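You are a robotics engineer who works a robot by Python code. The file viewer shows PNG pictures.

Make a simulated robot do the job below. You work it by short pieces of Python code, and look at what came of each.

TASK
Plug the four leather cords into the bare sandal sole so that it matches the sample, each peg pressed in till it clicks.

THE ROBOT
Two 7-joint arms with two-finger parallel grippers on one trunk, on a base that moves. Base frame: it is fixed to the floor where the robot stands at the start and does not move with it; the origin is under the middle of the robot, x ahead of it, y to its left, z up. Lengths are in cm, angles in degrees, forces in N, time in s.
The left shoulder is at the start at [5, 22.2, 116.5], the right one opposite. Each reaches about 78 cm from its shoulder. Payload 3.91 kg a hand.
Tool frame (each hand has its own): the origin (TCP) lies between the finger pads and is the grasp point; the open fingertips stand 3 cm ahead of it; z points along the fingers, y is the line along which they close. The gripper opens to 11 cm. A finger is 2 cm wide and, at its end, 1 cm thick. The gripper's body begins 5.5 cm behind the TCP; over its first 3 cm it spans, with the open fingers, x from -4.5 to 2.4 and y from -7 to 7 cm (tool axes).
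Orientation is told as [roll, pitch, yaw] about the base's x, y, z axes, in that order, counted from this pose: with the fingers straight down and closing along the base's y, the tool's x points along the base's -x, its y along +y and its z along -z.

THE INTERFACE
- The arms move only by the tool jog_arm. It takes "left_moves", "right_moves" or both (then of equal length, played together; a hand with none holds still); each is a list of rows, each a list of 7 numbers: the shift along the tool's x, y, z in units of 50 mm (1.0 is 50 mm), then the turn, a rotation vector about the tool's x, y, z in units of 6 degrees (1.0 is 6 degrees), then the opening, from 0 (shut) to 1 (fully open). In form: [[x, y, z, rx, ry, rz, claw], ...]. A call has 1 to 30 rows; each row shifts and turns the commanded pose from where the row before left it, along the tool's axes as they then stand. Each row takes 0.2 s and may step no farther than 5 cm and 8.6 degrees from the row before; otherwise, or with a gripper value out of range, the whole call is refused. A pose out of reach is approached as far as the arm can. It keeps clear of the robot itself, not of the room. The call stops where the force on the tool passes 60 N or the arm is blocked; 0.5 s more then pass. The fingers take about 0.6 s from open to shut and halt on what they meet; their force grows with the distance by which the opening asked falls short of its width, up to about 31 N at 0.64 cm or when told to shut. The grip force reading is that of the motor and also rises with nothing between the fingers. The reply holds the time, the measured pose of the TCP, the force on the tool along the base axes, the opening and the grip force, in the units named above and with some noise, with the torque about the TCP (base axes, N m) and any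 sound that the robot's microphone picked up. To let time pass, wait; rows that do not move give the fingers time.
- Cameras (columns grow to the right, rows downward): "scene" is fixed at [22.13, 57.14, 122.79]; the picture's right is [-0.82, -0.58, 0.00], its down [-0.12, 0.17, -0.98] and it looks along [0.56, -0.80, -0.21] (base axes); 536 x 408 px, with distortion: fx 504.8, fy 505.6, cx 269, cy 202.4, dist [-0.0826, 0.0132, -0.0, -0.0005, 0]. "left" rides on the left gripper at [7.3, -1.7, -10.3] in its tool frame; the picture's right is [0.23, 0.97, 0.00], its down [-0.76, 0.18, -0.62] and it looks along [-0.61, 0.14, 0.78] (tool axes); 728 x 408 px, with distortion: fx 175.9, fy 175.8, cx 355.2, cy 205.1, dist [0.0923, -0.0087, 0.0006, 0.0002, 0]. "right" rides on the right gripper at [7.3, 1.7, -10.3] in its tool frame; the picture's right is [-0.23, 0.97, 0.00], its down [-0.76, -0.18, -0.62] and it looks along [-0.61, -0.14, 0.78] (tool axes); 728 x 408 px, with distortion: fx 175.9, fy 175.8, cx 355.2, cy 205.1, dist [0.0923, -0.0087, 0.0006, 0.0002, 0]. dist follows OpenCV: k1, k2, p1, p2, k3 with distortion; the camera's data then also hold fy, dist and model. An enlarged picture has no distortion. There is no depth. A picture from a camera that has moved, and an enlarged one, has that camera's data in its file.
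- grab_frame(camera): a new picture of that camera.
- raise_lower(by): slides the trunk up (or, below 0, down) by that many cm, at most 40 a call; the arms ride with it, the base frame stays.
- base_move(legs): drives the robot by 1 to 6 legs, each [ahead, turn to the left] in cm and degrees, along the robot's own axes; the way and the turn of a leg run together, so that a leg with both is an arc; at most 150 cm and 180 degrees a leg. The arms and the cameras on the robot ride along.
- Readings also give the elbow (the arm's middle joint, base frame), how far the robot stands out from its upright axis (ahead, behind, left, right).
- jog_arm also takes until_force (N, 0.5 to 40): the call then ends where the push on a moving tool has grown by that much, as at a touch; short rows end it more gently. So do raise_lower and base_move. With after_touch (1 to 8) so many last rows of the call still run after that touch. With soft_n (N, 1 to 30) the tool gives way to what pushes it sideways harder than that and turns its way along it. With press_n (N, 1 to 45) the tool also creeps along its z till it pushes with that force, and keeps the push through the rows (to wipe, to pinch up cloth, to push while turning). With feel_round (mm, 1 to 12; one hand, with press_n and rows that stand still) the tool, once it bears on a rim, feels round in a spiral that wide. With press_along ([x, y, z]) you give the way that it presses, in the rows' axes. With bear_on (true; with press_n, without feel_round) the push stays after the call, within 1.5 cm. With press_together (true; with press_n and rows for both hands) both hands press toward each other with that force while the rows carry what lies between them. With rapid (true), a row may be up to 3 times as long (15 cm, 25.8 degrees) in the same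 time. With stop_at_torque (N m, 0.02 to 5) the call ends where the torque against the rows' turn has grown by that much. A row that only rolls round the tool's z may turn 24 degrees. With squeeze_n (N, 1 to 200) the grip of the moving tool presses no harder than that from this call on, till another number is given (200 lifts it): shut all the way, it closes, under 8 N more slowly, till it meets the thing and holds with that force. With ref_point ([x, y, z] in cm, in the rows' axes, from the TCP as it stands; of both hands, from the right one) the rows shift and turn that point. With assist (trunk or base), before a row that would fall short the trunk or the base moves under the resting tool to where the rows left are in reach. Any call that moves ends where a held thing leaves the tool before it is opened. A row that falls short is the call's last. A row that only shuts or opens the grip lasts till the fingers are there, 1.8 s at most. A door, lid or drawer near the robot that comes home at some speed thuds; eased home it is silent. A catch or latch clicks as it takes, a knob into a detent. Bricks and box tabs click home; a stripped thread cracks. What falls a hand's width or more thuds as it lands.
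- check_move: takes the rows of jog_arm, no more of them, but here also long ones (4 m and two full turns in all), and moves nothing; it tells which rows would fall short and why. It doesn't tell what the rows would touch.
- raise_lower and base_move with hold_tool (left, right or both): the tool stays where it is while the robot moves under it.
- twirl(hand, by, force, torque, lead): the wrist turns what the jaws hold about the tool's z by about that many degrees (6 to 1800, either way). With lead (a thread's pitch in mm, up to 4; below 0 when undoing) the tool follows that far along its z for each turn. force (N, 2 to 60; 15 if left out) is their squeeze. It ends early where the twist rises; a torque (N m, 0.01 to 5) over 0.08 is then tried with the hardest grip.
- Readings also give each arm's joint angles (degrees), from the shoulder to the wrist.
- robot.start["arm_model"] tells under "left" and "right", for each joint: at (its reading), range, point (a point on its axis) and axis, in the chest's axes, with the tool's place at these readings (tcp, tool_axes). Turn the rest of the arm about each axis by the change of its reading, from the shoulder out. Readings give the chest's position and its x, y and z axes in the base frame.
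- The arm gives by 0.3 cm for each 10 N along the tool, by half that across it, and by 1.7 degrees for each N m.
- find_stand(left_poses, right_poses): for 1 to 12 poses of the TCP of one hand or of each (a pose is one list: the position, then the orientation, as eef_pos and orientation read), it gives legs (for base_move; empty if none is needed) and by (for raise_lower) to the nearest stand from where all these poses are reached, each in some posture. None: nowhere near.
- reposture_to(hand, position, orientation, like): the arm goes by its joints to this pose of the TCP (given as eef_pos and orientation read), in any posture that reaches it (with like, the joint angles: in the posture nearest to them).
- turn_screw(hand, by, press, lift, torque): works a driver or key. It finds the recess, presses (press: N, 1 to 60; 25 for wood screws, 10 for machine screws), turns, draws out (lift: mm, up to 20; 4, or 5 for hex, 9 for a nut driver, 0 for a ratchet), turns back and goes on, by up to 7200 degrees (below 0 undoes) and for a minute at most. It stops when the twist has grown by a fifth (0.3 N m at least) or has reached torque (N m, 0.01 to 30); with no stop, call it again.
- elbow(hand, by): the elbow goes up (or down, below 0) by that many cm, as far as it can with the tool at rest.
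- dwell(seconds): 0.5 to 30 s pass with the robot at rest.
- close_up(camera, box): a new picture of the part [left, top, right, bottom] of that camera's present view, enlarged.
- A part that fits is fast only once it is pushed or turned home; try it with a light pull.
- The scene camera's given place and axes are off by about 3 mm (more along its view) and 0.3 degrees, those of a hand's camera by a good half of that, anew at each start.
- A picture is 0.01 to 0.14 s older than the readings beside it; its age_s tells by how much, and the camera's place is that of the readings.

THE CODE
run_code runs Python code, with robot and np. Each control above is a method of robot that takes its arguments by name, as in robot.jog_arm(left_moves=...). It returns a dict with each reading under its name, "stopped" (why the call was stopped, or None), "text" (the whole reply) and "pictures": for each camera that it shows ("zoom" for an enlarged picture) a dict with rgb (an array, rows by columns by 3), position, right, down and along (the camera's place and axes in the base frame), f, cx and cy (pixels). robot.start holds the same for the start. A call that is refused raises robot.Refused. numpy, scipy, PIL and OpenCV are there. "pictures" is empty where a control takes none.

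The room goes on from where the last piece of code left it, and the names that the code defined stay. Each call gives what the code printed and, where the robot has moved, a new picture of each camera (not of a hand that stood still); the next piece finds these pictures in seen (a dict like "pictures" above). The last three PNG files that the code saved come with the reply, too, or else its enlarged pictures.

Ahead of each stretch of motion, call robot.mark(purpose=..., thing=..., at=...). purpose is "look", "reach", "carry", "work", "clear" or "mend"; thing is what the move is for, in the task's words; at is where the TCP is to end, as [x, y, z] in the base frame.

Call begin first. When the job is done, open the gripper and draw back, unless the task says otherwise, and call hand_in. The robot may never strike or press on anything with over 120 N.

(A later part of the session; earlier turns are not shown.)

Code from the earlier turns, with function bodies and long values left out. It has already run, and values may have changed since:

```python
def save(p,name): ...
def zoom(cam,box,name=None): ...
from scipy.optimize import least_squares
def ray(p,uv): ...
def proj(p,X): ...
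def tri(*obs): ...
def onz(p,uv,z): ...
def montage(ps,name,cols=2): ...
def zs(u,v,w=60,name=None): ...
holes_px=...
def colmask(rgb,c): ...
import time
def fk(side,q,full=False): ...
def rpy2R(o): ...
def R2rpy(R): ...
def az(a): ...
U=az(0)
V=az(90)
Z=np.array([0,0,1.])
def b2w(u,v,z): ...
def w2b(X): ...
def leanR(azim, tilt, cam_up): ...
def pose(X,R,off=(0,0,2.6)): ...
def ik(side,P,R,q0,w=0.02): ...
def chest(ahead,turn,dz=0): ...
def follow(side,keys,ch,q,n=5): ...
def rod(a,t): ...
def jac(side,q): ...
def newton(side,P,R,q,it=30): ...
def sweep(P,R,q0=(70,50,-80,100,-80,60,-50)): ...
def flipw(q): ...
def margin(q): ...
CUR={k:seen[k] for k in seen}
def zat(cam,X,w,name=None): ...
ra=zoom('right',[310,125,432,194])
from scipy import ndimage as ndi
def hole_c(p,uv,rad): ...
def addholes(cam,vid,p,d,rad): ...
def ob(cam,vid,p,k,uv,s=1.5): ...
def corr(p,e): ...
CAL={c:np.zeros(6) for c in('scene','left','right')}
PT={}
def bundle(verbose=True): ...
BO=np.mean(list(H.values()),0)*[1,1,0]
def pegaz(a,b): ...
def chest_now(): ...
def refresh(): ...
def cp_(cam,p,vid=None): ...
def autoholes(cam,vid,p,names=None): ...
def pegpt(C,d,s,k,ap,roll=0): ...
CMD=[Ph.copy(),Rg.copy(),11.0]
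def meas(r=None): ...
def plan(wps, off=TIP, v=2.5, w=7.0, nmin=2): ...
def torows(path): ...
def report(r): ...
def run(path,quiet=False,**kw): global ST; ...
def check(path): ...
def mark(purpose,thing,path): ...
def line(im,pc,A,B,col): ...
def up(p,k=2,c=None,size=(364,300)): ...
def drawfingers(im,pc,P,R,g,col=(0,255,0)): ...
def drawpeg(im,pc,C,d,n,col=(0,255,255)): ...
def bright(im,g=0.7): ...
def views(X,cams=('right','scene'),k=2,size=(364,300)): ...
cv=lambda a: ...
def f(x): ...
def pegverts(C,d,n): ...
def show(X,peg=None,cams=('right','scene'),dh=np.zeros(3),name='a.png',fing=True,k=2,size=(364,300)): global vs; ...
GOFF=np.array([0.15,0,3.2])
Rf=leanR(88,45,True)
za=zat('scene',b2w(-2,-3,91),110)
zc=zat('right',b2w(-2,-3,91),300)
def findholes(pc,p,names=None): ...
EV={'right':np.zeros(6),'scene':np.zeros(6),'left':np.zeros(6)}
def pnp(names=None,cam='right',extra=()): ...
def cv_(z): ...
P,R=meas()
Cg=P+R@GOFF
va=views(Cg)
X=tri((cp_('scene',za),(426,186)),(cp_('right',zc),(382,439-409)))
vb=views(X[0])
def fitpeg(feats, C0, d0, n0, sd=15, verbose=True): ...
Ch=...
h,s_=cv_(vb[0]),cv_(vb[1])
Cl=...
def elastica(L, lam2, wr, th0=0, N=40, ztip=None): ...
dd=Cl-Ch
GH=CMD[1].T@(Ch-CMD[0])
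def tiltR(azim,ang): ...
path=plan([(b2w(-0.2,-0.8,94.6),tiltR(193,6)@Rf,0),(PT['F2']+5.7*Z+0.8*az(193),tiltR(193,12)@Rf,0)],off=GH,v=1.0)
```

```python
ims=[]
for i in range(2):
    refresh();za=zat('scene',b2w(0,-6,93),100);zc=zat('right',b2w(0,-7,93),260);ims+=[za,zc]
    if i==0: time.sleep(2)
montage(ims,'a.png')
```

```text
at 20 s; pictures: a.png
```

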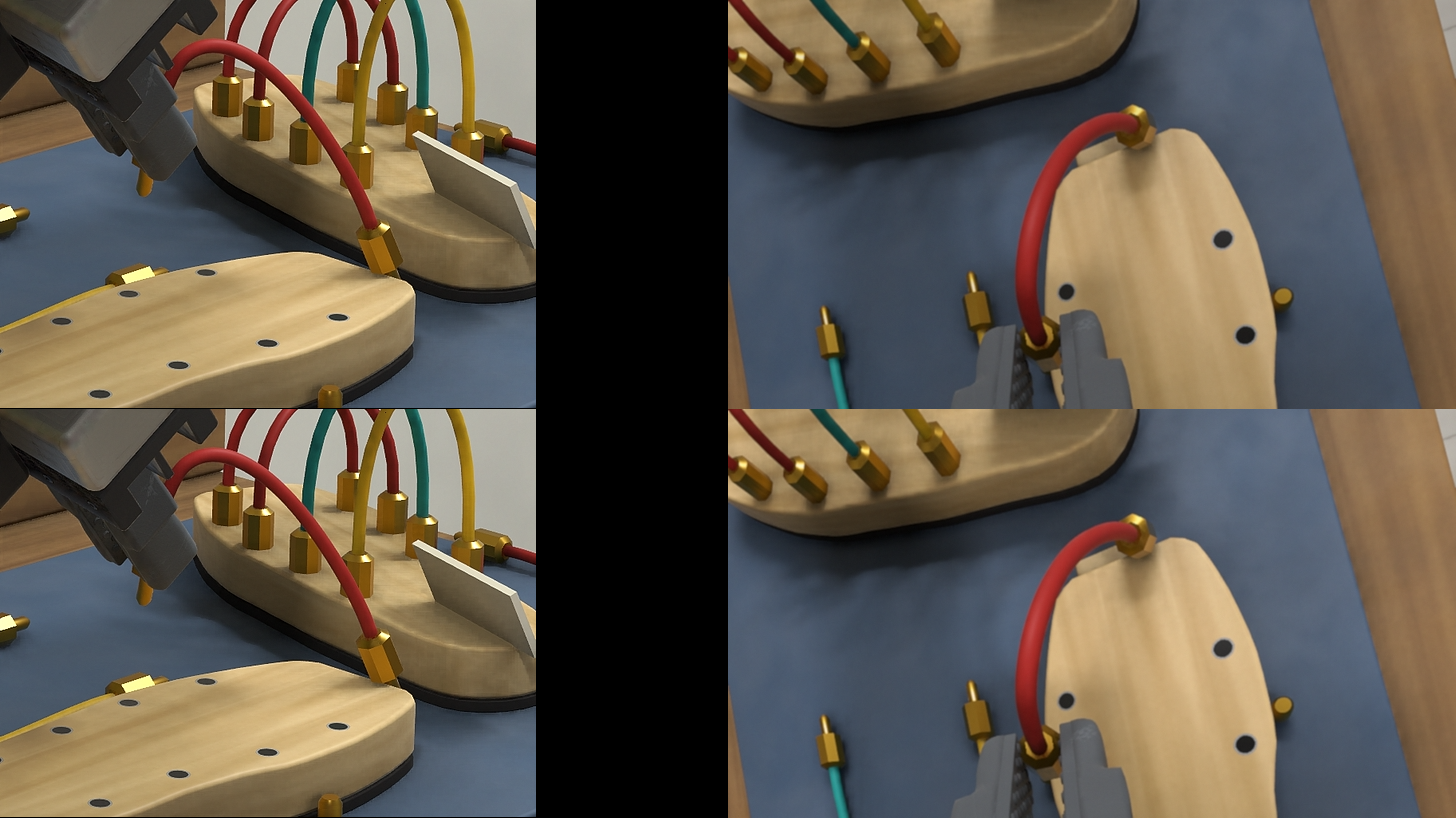

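```python
o3=pnp(['F1','N1','N2','N3'])
za=zat('scene',b2w(0,-6,93),100);zc=zat('right',b2w(0,-7,93),260);za['cam']='scene';zc['cam']='right'
X=tri((cv_(za),(379,659-409)),(cv_(zc),(1137-728,537-409)));print(X,w2b(X[0]))
vb=views(X[0],('right','scene'))
montage([bright(v['rgb']) for v in vb],'b.png')
pr=cp_('right',ra,'r1')
OUT=np.array([w2b(onz(pr,uv,89.45))[:2] for uv in [(108,265),(118,175),(128,157),(150,150),(200,148),(260,153),(320,166),(380,190),(440,203),(520,217),(590,236),(640,262),(663,300),(655,340),(620,368),(560,375),(440,372),(330,366),(250,352),(180,325),(125,293)]]);print(OUT.T)
def cord3d(v1,v2,c,A,dA,B,dB,L=None,N=30):
    # a degree-6 Bezier from cap A to cap B fitted to the cord's ridge in two views
    from scipy.special import comb
    t=np.linspace(0,1,N)[:,None];Bm=np.hstack([comb(5,i)*t**i*(1-t)**(5-i) for i in range(6)])
    D=[]
    for v in (v1,v2):
        m=colmask(v['rgb'],c);dt=ndi.distance_transform_edt(m);sk=(dt>=ndi.maximum_filter(dt,5)-0.7)&(dt>2.5);D.append(ndi.gaussian_filter(ndi.distance_transform_edt(~sk),1))
    def cur(x): return Bm@np.array([A,A-dA*x[0],x[2:5],x[5:8],B-dB*x[1],B])
    def f(x):
        Q=cur(x);res=[]
        for v,d in zip((v1,v2),D):
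            uv=np.array([proj(v,q) for q in Q[3:]]);res.append(ndi.map_coordinates(d,[uv[:,1],uv[:,0]],order=1,mode='nearest'))
        sl=np.linalg.norm(np.diff(Q,axis=0),axis=1)
        return np.r_[np.concatenate(res),(sl-sl.mean())*10]
    x0=np.r_[2.7,2.7,A+(B-A)*.3+Z*5.5,A+(B-A)*.7+Z*5.5]
    s=least_squares(f,x0,loss='soft_l1',f_scale=2);Q=cur(s.x);print('cord cost',s.cost,'len',np.linalg.norm(np.diff(Q,axis=0),axis=1).sum());return Q
dA=tiltR(193,12)@-Z;A=CMD[0]+CMD[1]@GH-1.05*dA;dB=az(250)*.4-.92*Z
Q=cord3d(cv_(za),cv_(zc),'red',A,dA,X[0]-1.05*dB,dB);print(w2b(Q[::2]).T)
```

```text
pnp right shift(bench) [ 0.16  0.08 -0.02] rot [-0.03 -0.09  0.12] [('F1', [-0.1, -0.1]), ('N1', [0.2, 0.2]), ('N2', [0.2, -0.1]), ('N3', [-0.3, 0.0])]
(array([ 64.51, -25.71,  90.34]), array([0.04, 0.04])) [ -1.28 -10.18  90.34]
[[  1.21  -2.69  -3.48  -3.91  -4.34  -4.58  -4.5   -3.99  -3.91  -3.94  -3.68  -2.98  -1.51   0.38   2.01   2.84   3.68   4.27   4.22   3.45   2.36]
 [-10.22 -10.2   -9.9   -9.11  -7.26  -4.99  -2.64  -0.14   2.31   5.59   8.62  11.05  12.7   13.17  12.25   9.79   4.56  -0.25  -3.81  -6.96  -9.41]]
cord cost 35.556713367541875 len 13.578202176249732
[[ 2.22  1.97  1.72  1.47  1.22  0.97  0.72  0.47  0.22 -0.03 -0.27 -0.5  -0.72 -0.91 -1.07]
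 [-2.06 -2.2  -2.49 -2.92 -3.45 -4.07 -4.75 -5.46 -6.19 -6.89 -7.57 -8.18 -8.73 -9.21 -9.61]
 [96.26 97.31 98.04 98.48 98.64 98.56 98.26 97.77 97.12 96.34 95.47 94.53 93.58 92.63 91.73]]
at 20 s; pictures: b.png
```

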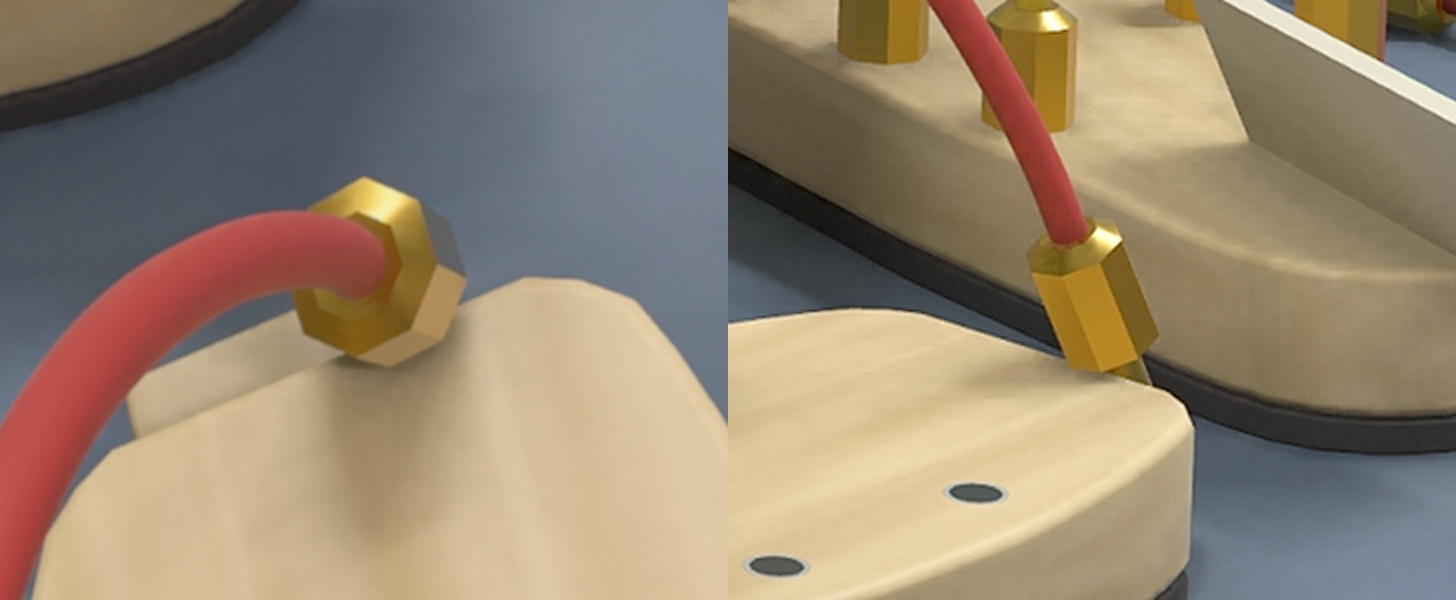

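```python
def loose(guess,c='red',name=None,cams=('scene','right')):
    out=[]
    for cam in cams:
        CUR[cam]=robot.grab_frame(camera=cam)['pictures'][cam];z=zat(cam,guess,{'scene':120,'right':320,'left':260}[cam]);z['cam']=cam;out.append(z)
    if name: montage(out,name)
    return out
path=plan([(PT['F2']+8.3*Z+1.0*az(193),tiltR(190,14)@Rf,0)],off=GH,v=1.0)
check(path);mark('carry','the near red cord, first peg',path);r=run(path)
fr=[]
for i in range(6):
    g=robot.grab_frame(camera='right');fr.append(g['pictures']['right']['rgb'][0:260,220:560]);print(g['taken']);time.sleep(0.25)
montage(fr,'a.png',3)
lv=loose(b2w(-2,-6,94),name='b.png')
```

```text
every row is in reach
t: 20.7 | right_ft_force: [0.0, 0.0, -0.1] | right_moment: [0.03, -0.03, -0.02] | right_gripper_width: 1.12 | right_grasp_force: 31.2 | right_joint angles: [100.6, 32.5, -121.3, 93.6, 83.1, -105.4, 0.0] | right joints allow a turn about the tool's z of: [170.0, -170.0]
tip(bench) [ 1.84 -2.   98.2 ] off cmd [-0.08  0.08  0.06] [ 0.01  0.29 -0.13] chest z 122.64 stopped None
at 21 s; pictures: scene, right, a.png, b.png
```

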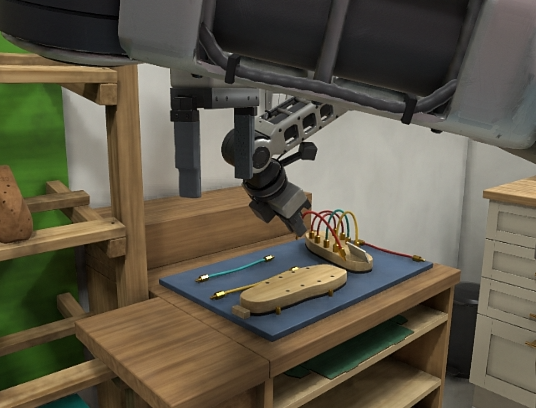

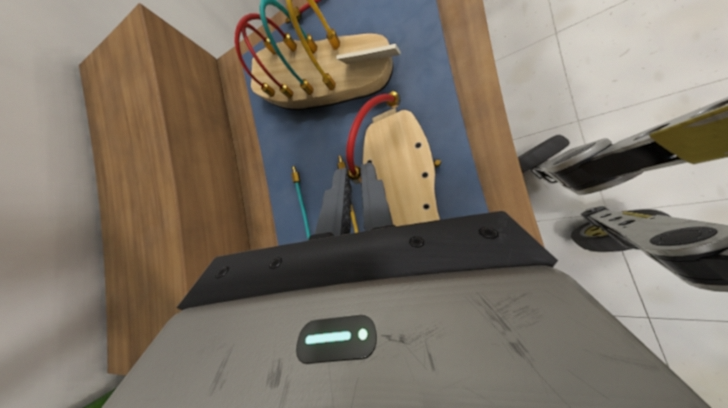

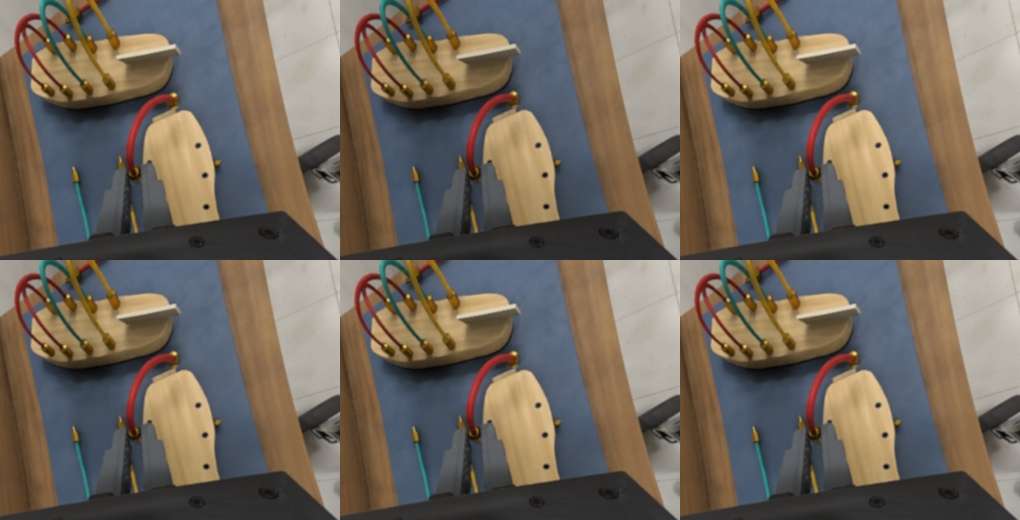

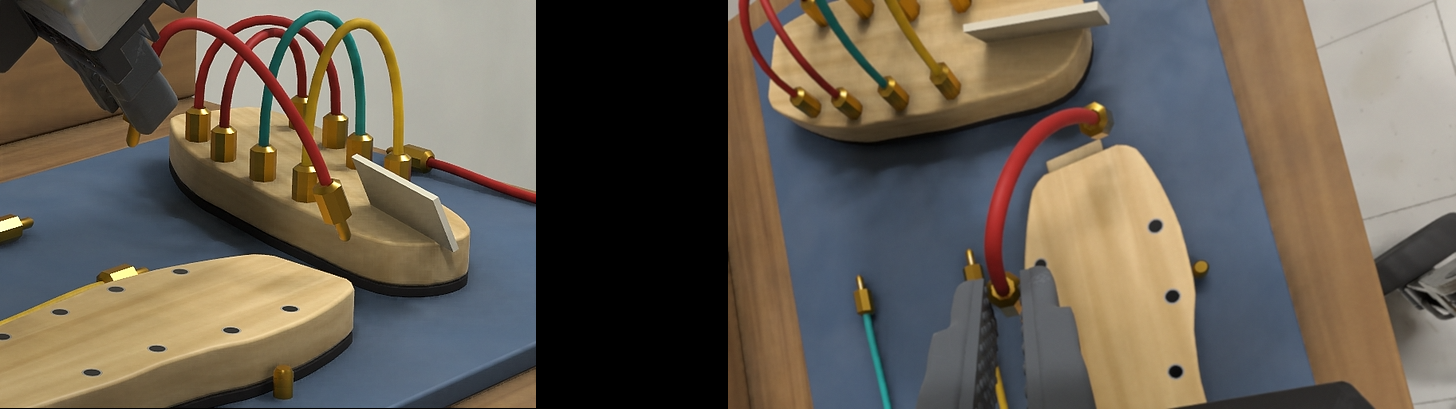

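```python
X=tri((cv_(lv[0]),(333,203)),(cv_(lv[1]),(1098-728,120)));Chn=CMD[0]+CMD[1]@GH;dd=X[0]-Chn
print(X,w2b(X[0]),'rel',w2b(BO+dd),'untilted',w2b(BO+Rf@CMD[1].T@dd))
for la_ in (15,25,35,45,55):
    Rt=leanR(la_,45,True)
    path=plan([(PT['F2']+7.6*Z+2.5*az(200),tiltR(190,6)@Rt,0),(PT['F2']+3.6*Z+1.8*az(200),Rt,0),(PT['F2']+2.5*Z,Rt,0),(PT['F2']+0.6*Z,Rt,0)],off=GH,v=1.0)
    print(la_,len(path),end=' ');check(path)
```

```text
(array([ 63.84, -25.19,  92.89]), array([0.09, 0.09])) [-2.04 -9.8  92.89] rel [-4.27 -7.74 -4.95] untilted [-5.29 -7.92 -3.46]
15 20 every row is in reach
25 19 every row is in reach
35 17 every row is in reach
45 16 every row is in reach
55 14 every row is in reach
at 21 s; pictures: scene
```

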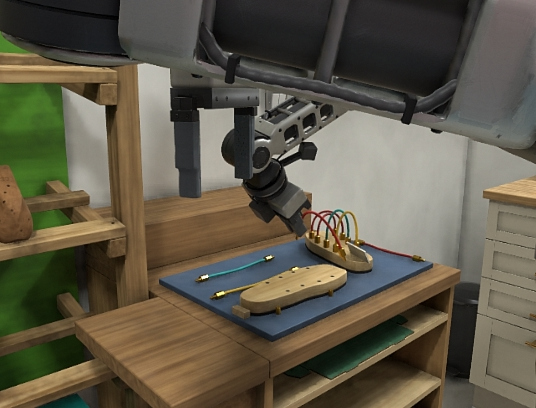

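```python
Rt=leanR(40,45,True)
path=plan([(PT['F2']+7.3*Z+2.3*az(197),tiltR(190,4)@Rt,0),(PT['F2']+3.6*Z+1.6*az(197),Rt,0),(PT['F2']+2.6*Z+0.8*az(197),Rt,0),(PT['F2']+2.45*Z,Rt,0)],off=GH,v=1.0)
mark('carry','the near red cord, first peg',path);r=run(path)
lv=loose(b2w(-2,-3,91),name='b.png',cams=('scene','right','left'))
o3=pnp(['F1','F3','N1','N2','N3'])
Cg=CMD[0]+CMD[1]@GH;va=views(Cg-Z,('right','scene'))
def overlay(vs,pegs_=(),holes=(),name='a.png'):
    ims=[]
    for z in vs:
        im=bright(z['rgb']);pc=cv_(z)
        for pg in pegs_: drawpeg(im,pc,*pg)
        for k in holes: line(im,pc,PT[k],PT[k]+0.6*Z,(0,255,0))
        ims.append(im)
    montage(ims,name)
overlay(va,[],['F2'])
```

```text
t: 24.0 | right_ft_force: [-0.2, 0.2, -1.1] | right_moment: [-0.03, -0.01, -0.04] | right_gripper_width: 1.12 | right_grasp_force: 30.6 | right_joint angles: [83.2, 21.1, -116.7, 37.7, 108.6, -112.2, -1.9] | right joints allow a turn about the tool's z of: [180.0, -170.0]
tip(bench) [ 2.92 -1.38 92.22] off cmd [-0.12  0.33 -0.13] [-0.01 -0.12  0.07] chest z 122.63 stopped None
pnp right shift(bench) [ 0.3  -0.01 -0.09] rot [-0.05  0.03  0.04] [('F1', [0.4, 0.3]), ('F3', [-0.6, 0.4]), ('N2', [0.4, -0.2]), ('N3', [-0.2, -0.3])]
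at 24 s; pictures: scene, right, b.png, a.png
```

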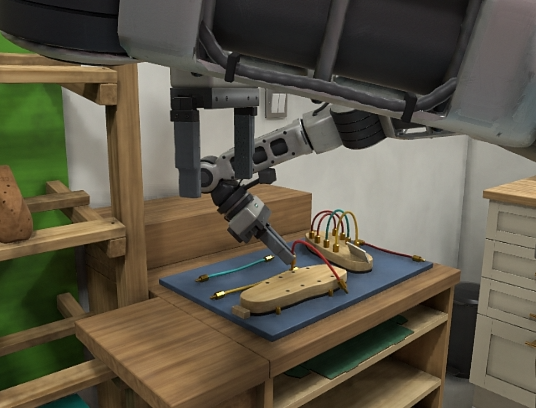

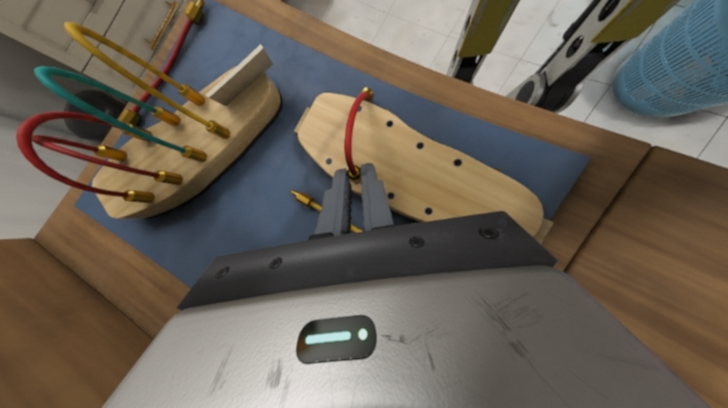

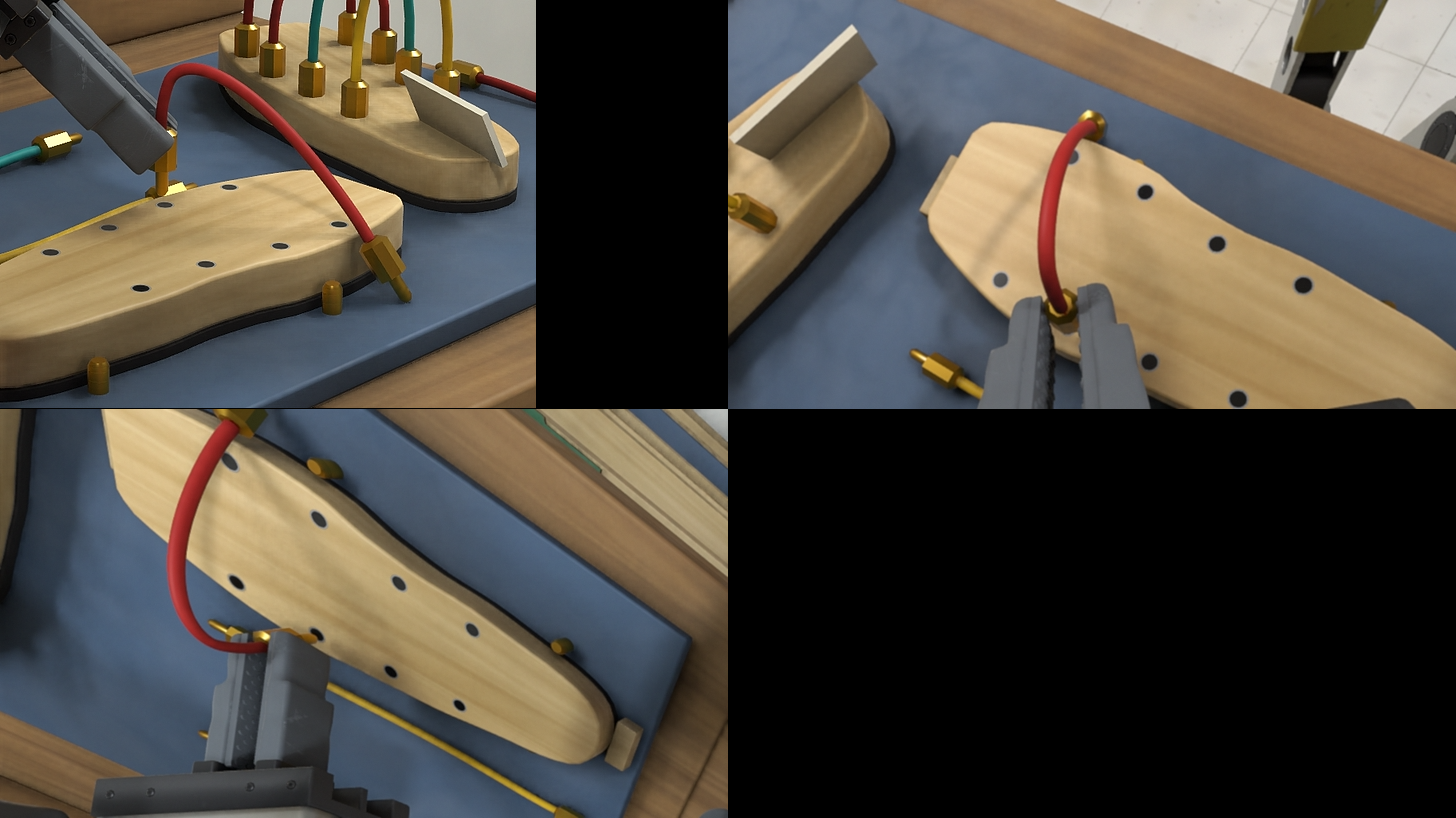

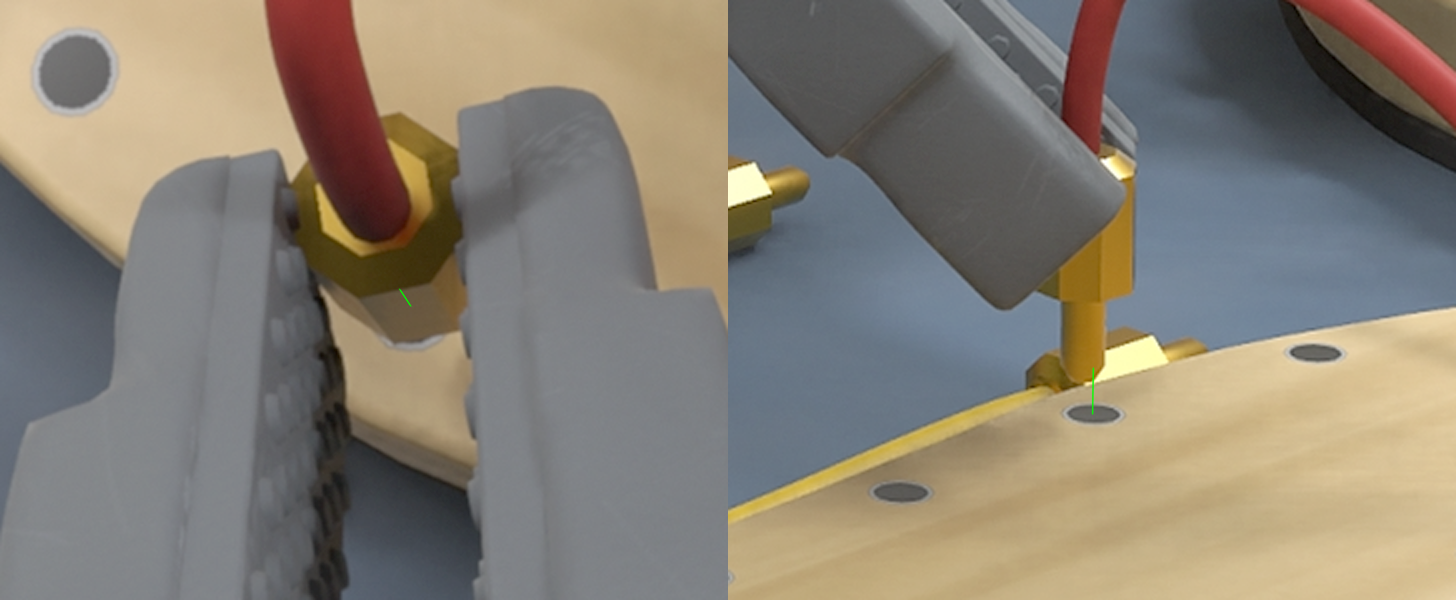

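```python
h,s_=cv_(va[0]),cv_(va[1])
Ch,dh_,nh=fitpeg([(h,'r',p) for p in((401,113),(428,284),(358,296),(299,259))]+[(h,-.75,(379,206)),(h,'f',(392,343)),(h,'f',(460,331)),(s_,1.95,(355,379)),(s_,'a',(355,312)),(s_,'f',(372,302)),(s_,'f',(406,293)),(s_,'f',(331,299))],Cg,-Z,az(40))
tip=Ch+1.95*dh_;print('tip-hole',w2b(BO+tip-PT['F2']))
o5=pnp(['F1','F3','F4','N2','N3','N4'],'left')
vl=views(Cg-Z,('left',));overlay(va+vl,[(Ch,dh_,nh)],['F2'])
```

```text
peg centre [ 3.13 -1.56 92.04] tip [ 3.11 -1.55 90.09] dir [-0.01  0.   -1.  ] azim 160.5 from vertical 0.5 roll -14.0 res [-0.  1.  1. -0. -1.  2.  0. -1.  0. -1.  1. -0. -1. -1. -0. -1.  0.  0.  0. -0. -3.  0.  0.  1.]
tip-hole [-0.1   0.28  0.56]
pnp left shift(bench) [ 0.   -0.03  0.04] rot [0.01 0.03 0.02] [('F1', [0.2, -0.1]), ('F3', [0.2, 0.2]), ('F4', [-0.1, 0.1]), ('N2', [-0.1, -0.2]), ('N3', [-0.1, 0.0]), ('N4', [-0.1, 0.1])]
at 24 s; pictures: a.png
```

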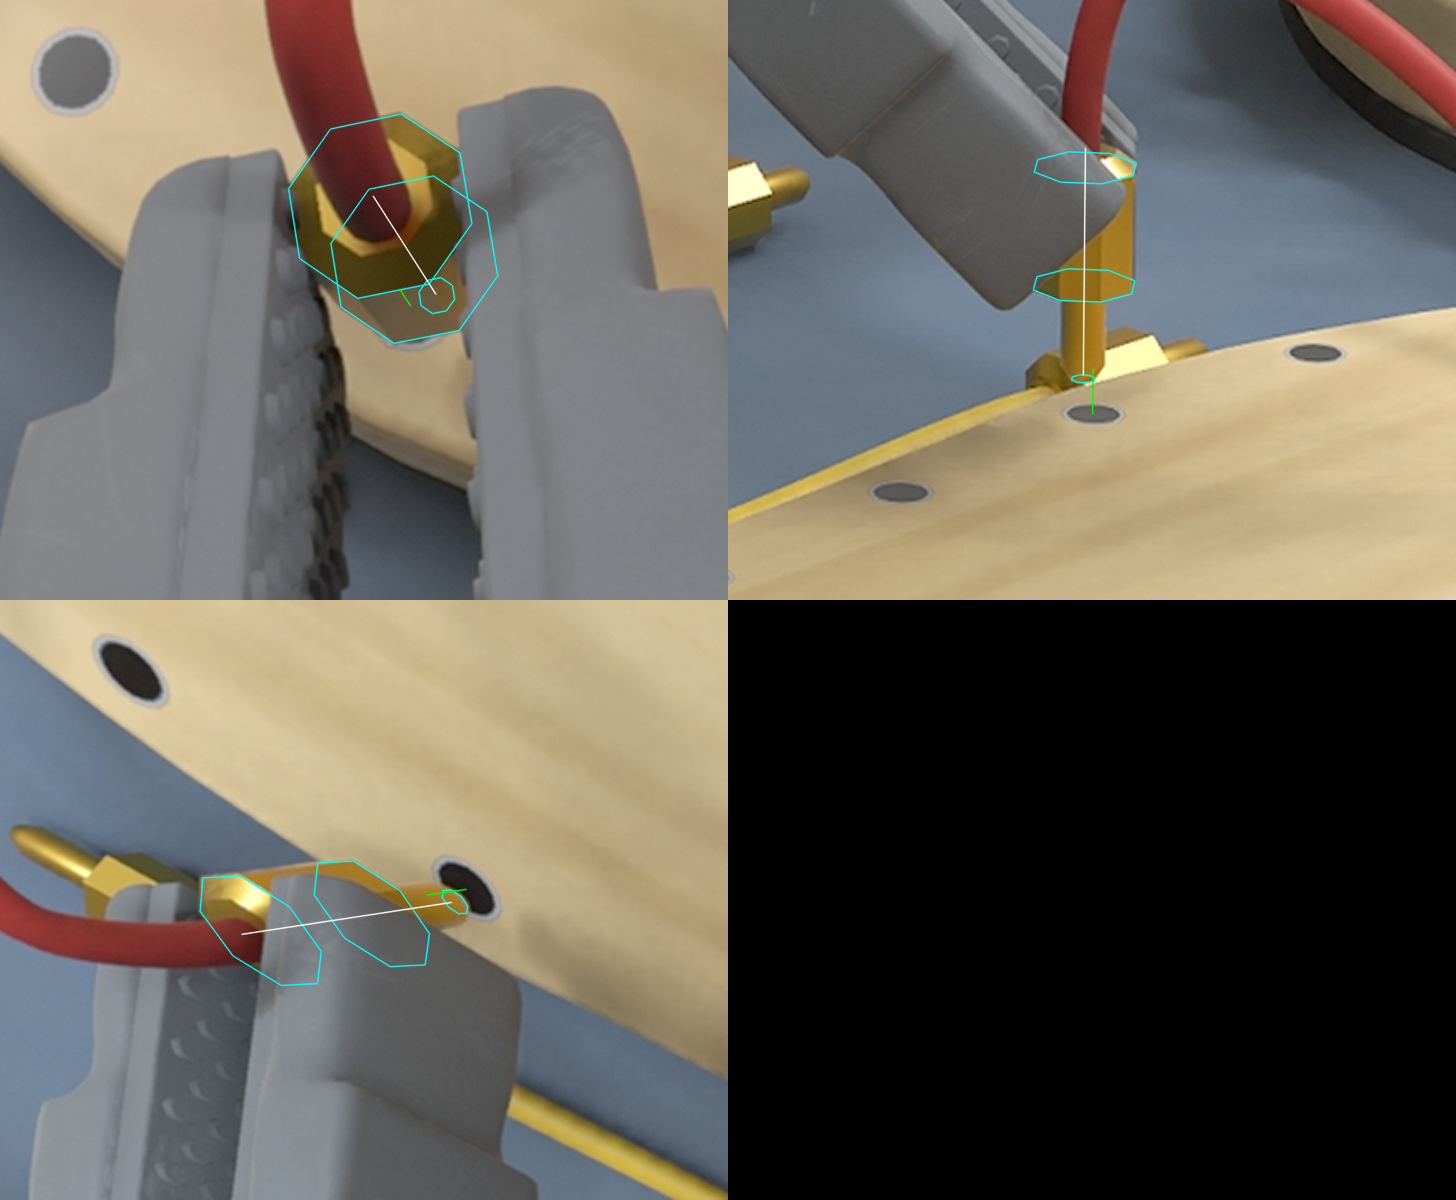

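```python
def camframe():
    p=corr(CUR['right'],CAL['right']+EV['right']);return p['position'],np.column_stack([p['right'],p['down'],p['along']])
def hold(C,d,n):
    global HP
    o,M=camframe();HP=(M.T@(C-o),M.T@d,M.T@n)
def held():
    o,M=camframe();return o+M@HP[0],M@HP[1],M@HP[2]
def shift(ds,g=None,v=0.25):
    return plan([(CMD[0]+d,CMD[1],CMD[2] if g is None else g) for d in ds],off=np.zeros(3),v=v)
hold(Ch,dh_,nh);print(HP)
e=PT['F2']-tip
path=shift([e+0.2*Z]);mark('carry','the near red cord, first peg',path);r=run(path)
pnp(['F1','F3','F4','N2','N3']);C,d,n=held();e=PT['F2']-(C+1.95*d);print('hole-tip',w2b(BO+e))
if np.linalg.norm(e[:2])<0.15:
    path=shift([e*[1,1,0.5],e-1.3*Z],v=0.15);mark('work','the near red cord, first peg',path);r=run(path,until_force=6.0)
    pnp(['F1','F3','F4','N2','N3']);C,d,n=held();e=PT['F2']-(C+1.95*d);print('hole-tip',w2b(BO+e))
va=views(PT['F2']+.7*Z);overlay(va)
```

```text
(array([ 0.04, -2.59, 15.16]), array([0.17, 0.09, 0.98]), array([ 0.16,  0.98, -0.11]))
t: 25.1 | right_ft_force: [-0.1, -0.3, 0.6] | right_moment: [0.01, 0.01, -0.05] | right_gripper_width: 1.12 | right_grasp_force: 31.1 | right_joint angles: [82.6, 21.1, -116.8, 36.8, 108.1, -111.9, -2.7] | right joints allow a turn about the tool's z of: [180.0, -170.0]
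tip(bench) [ 2.95 -1.93 92.06] off cmd [-0.24  0.08  0.07] [-0.08 -0.16  0.14] chest z 122.63 stopped None
pnp right shift(bench) [ 0.26  0.27 -0.08] rot [-0.01  0.13  0.02] [('F1', [0.1, 0.5]), ('F3', [-0.0, 0.6]), ('F4', [-0.5, -0.3]), ('N2', [0.4, -0.3]), ('N3', [0.2, -0.4])]
hole-tip [-0.01  0.02 -0.12]
t: 27.5 | right_ft_force: [-1.4, 1.6, -0.2] | right_moment: [0.1, 0.04, -0.07] | right_gripper_width: 1.12 | right_grasp_force: 30.9 | right_joint angles: [81.1, 19.9, -116.4, 34.1, 107.7, -111.8, -4.1] | right joints allow a turn about the tool's z of: [180.0, -170.0] | stopped in row 10 (right hand): the force on the tool changed by as much as was asked; the commanded pose now lies on the row's line, as far along as the tool got
tip(bench) [ 2.98 -1.8  91.18] off cmd [0. 0. 0.] [ 0.2   0.22 -0.08] chest z 122.62 stopped stopped in row 10 (right hand): the force on the tool changed by as much as was asked; the commanded pose now lies on the row's line, as far along as the tool got
pnp right shift(bench) [ 0.32  0.15 -0.03] rot [ 0.02  0.1  -0.05] [('F1', [0.1, 0.7]), ('F3', [-0.1, 0.6]), ('F4', [-0.5, -0.3]), ('N2', [0.4, -0.3]), ('N3', [0.2, -0.5])]
hole-tip [ 0.03 -0.    0.71]
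at 28 s; pictures: scene, right, a.png
```

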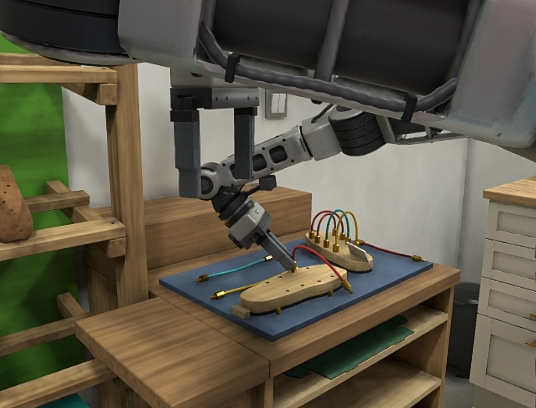

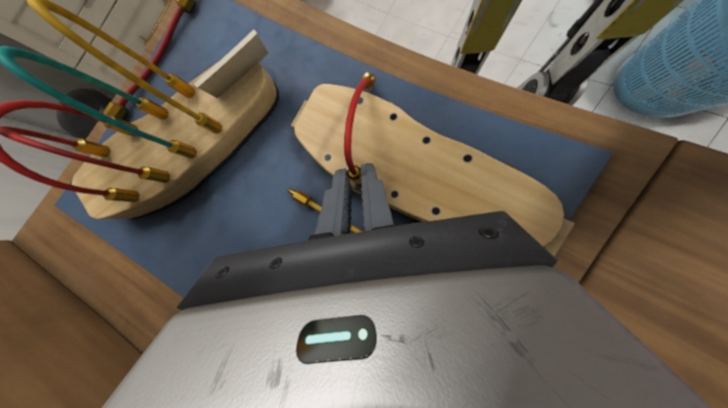

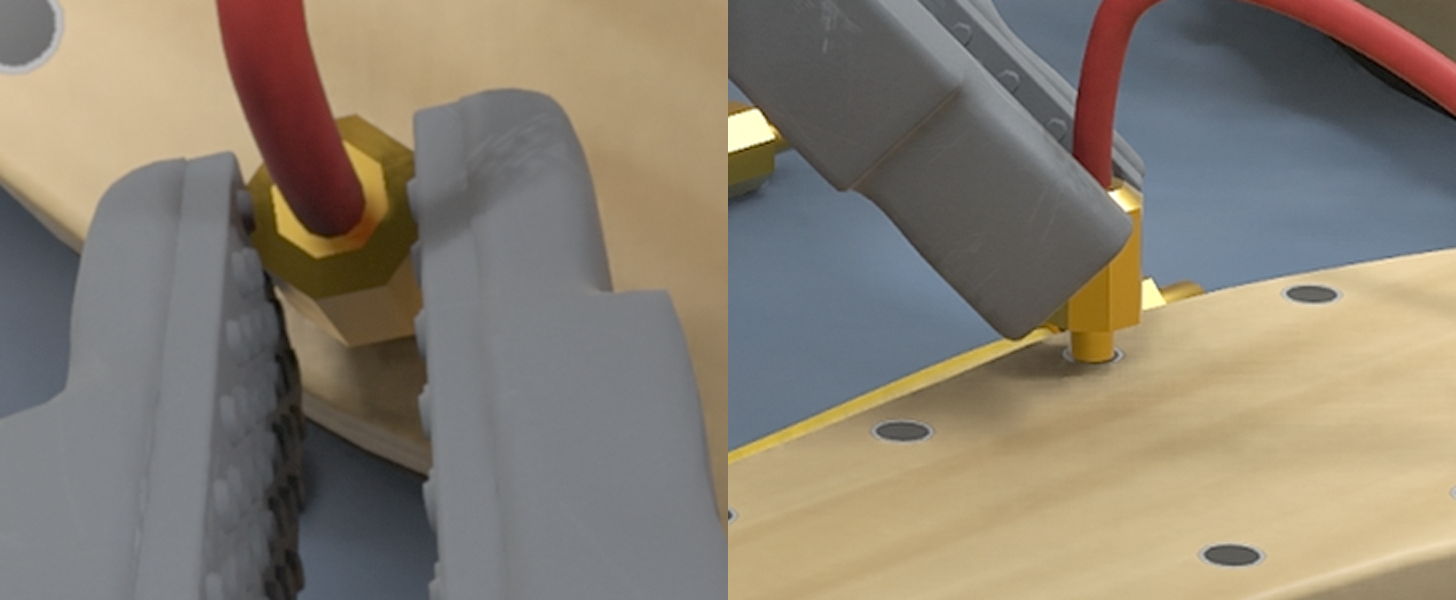

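```python
path=shift([-1.0*Z],v=0.12);mark('work','the near red cord, first peg',path);r=run(path,until_force=28.0)
pnp(['F1','F3','F4','N2','N3']);C,d,n=held();e=PT['F2']-(C+1.95*d);print('hole-tip',w2b(BO+e))
va=views(PT['F2']+.7*Z);overlay(va);print([k for k in r if 'sound' in k or 'heard' in k])
```

```text
t: 29.7 | right_ft_force: [1.5, 0.4, 9.2] | right_moment: [-0.03, 0.12, -0.01] | right_gripper_width: 1.12 | right_grasp_force: 30.9 | right_joint angles: [80.1, 18.9, -116.4, 32.0, 107.1, -111.8, -4.9] | right joints allow a turn about the tool's z of: [180.0, -160.0] | heard: snap
tip(bench) [ 3.04 -1.8  90.62] off cmd [0.06 0.   0.43] [-0.14  0.26 -0.1 ] chest z 122.63 stopped None
pnp right shift(bench) [ 0.3   0.16 -0.  ] rot [ 0.04  0.11 -0.02] [('F1', [0.1, 0.6]), ('F3', [-0.1, 0.6]), ('F4', [-0.5, -0.3]), ('N2', [0.4, -0.3]), ('N3', [0.2, -0.5])]
hole-tip [ 0.04 -0.    1.19]
['heard']
at 30 s; pictures: scene, right, a.png
```

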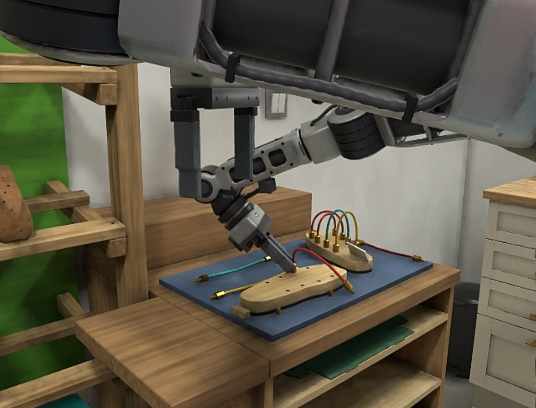

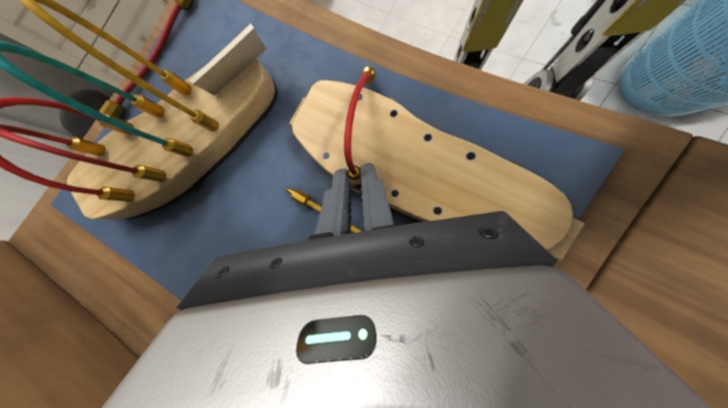

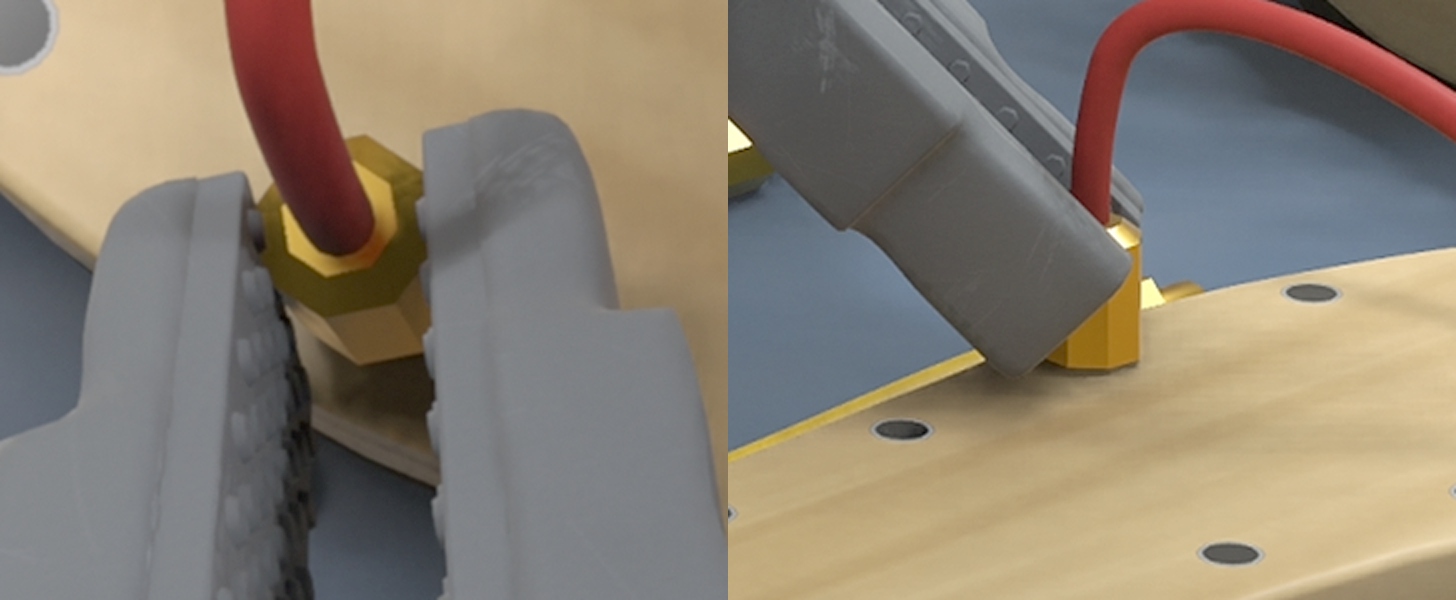

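```python
path=shift([0.63*Z],v=0.25);path+=[path[-1]]*2;mark('work','the near red cord, first peg (light pull)',path);r=run(path)
pnp(['F1','F3','F4','N2','N3']);C,d,n=held();e=PT['F2']-(C+1.95*d);print('hole-tip',w2b(BO+e))
pnp(['F1','F3','F4','N2','N3','N4'],'scene')
vb=views(b2w(-5.8,-4.5,88.5),('right','scene','left'))+views(PT['F2']+.7*Z,('scene',));overlay(vb)
```

```text
t: 31.0 | right_ft_force: [0.4, -0.5, -2.3] | right_mean force: [-0.26, -0.1, -2.41] | right_moment: [0.05, -0.12, 0.03] | right_gripper_width: 1.12 | right_grasp_force: 30.6 | right_joint angles: [80.6, 19.8, -116.0, 33.6, 107.1, -111.5, -4.2] | right joints allow a turn about the tool's z of: [180.0, -170.0]
tip(bench) [ 2.95 -2.   90.75] off cmd [-0.08 -0.18 -0.06] [ 0.12  0.07 -0.04] chest z 122.62 stopped None
pnp right shift(bench) [ 0.31  0.21 -0.08] rot [ 0.25  0.46 -0.21] [('F1', [1.0, 1.9]), ('F3', [-0.3, 1.2]), ('F4', [-1.2, -0.1]), ('N2', [0.2, -1.4]), ('N3', [0.3, -1.0])]
hole-tip [ 0.03 -0.    1.16]
pnp scene shift(bench) [ 0.05 -0.08  0.18] rot [-0.23 -0.08 -0.37] [('F1', [-0.2, 1.8]), ('F3', [-0.5, 1.2]), ('F4', [-0.2, 0.7]), ('N2', [0.5, -1.1]), ('N3', [0.5, -1.0]), ('N4', [-0.1, -1.3])]
at 31 s; pictures: scene, a.png
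```

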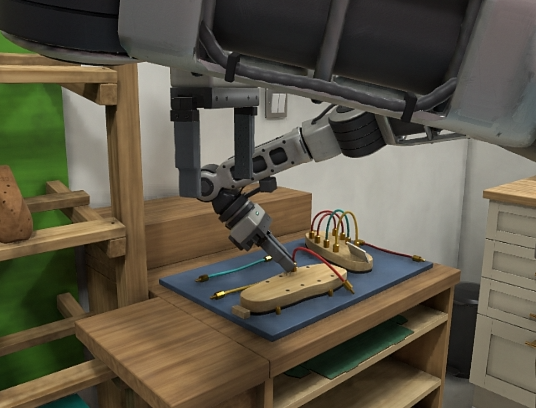

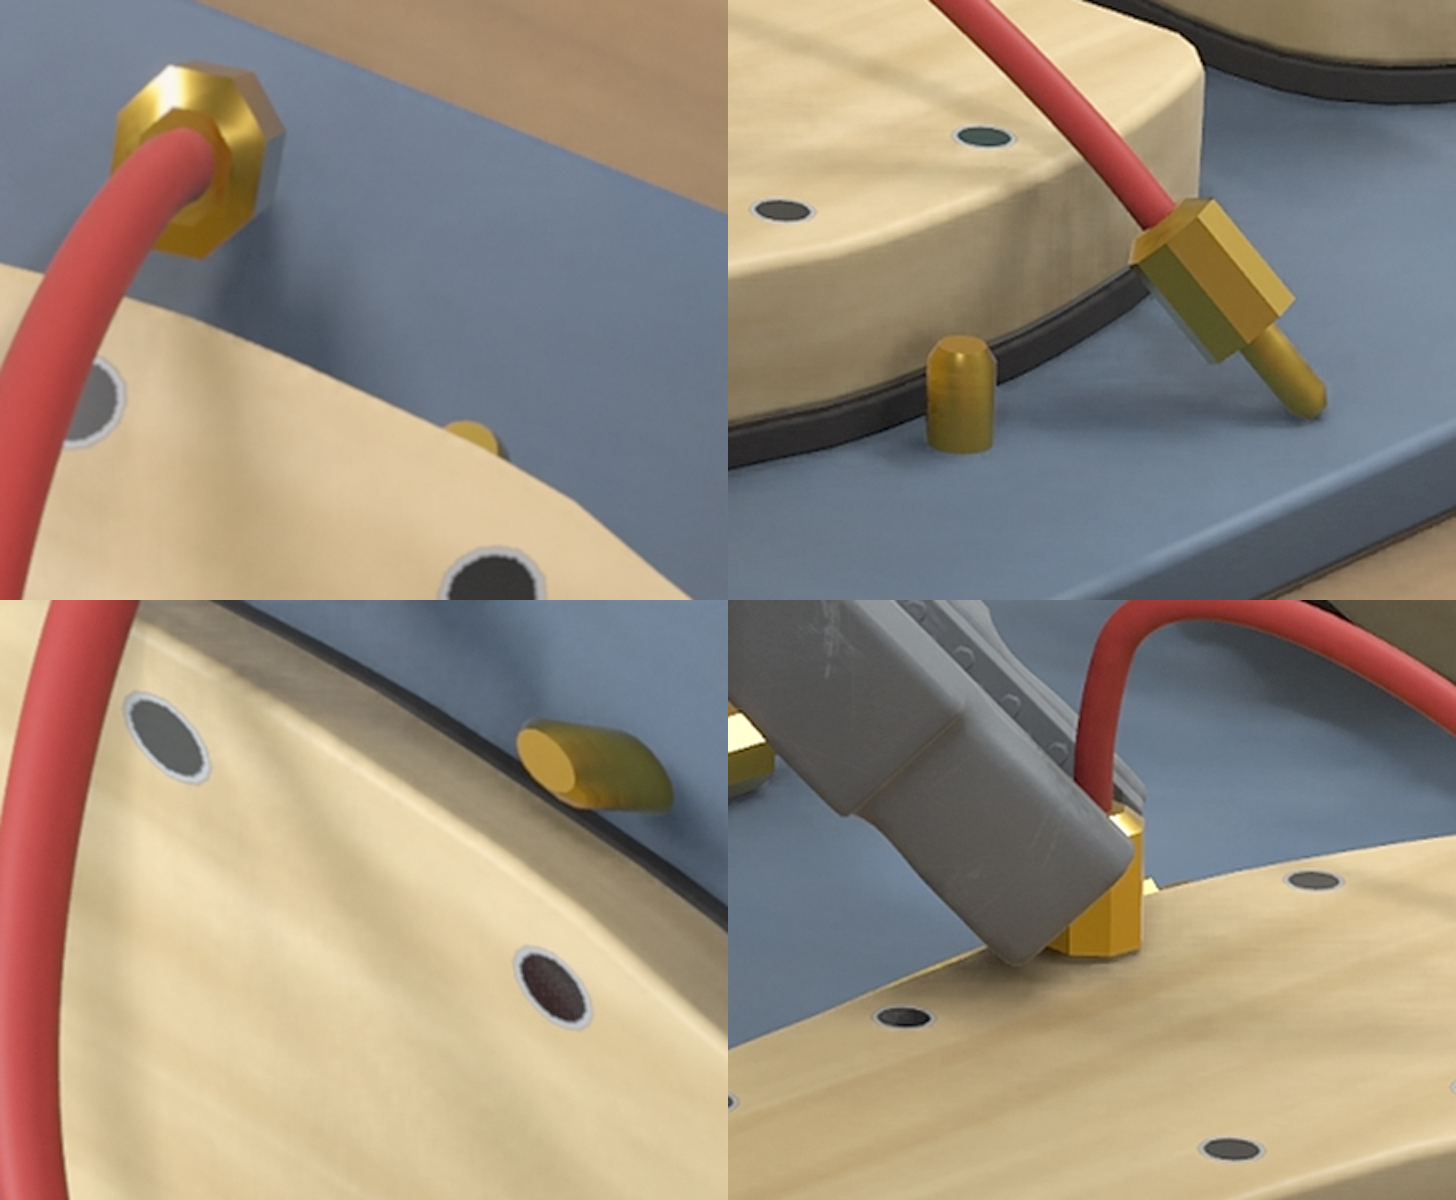

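```python
h,s_=cv_(vb[0]),cp_('scene',vb[1])
S=lambda x,y:(x-728,y)
Cl,dl,nl=fitpeg([(h,-.75,(187,160)),(h,'r',(174,64)),(h,'r',(232,82)),(h,'r',(265,145)),(h,'r',(253,217)),(h,'r',(200,258)),(h,'r',(120,106)),(s_,1.95,S(1320,411)),(s_,'r',S(1215,199)),(s_,'r',S(1196,218)),(s_,'r',S(1166,247)),(s_,'r',S(1138,266)),(s_,'f',S(1295,298)),(s_,'f',S(1278,318)),(s_,'f',S(1245,345)),(s_,'f',S(1217,365))],b2w(-6.3,-4.8,88.5),az(197)*.64-Z*.77,V)
print(w2b(BO+nl))
```

```text
peg centre [-6.24 -6.17 88.4 ] tip [-7.5  -6.71 87.01] dir [-0.64 -0.28 -0.71] azim 203.2 from vertical 44.5 roll 11.2 res [-1.  2. -1. -1.  2. -4.  1. -2. -2. -0. -1. -1.  0.  1. -0.  0. -4.  2. -2.  1. -3. -1. -2.  0. -1.  1.  0. -0.  2.  0.  2. -0.]
[-0.26  0.96 -0.14]
at 31 s; pictures: none, as the robot has not moved
```

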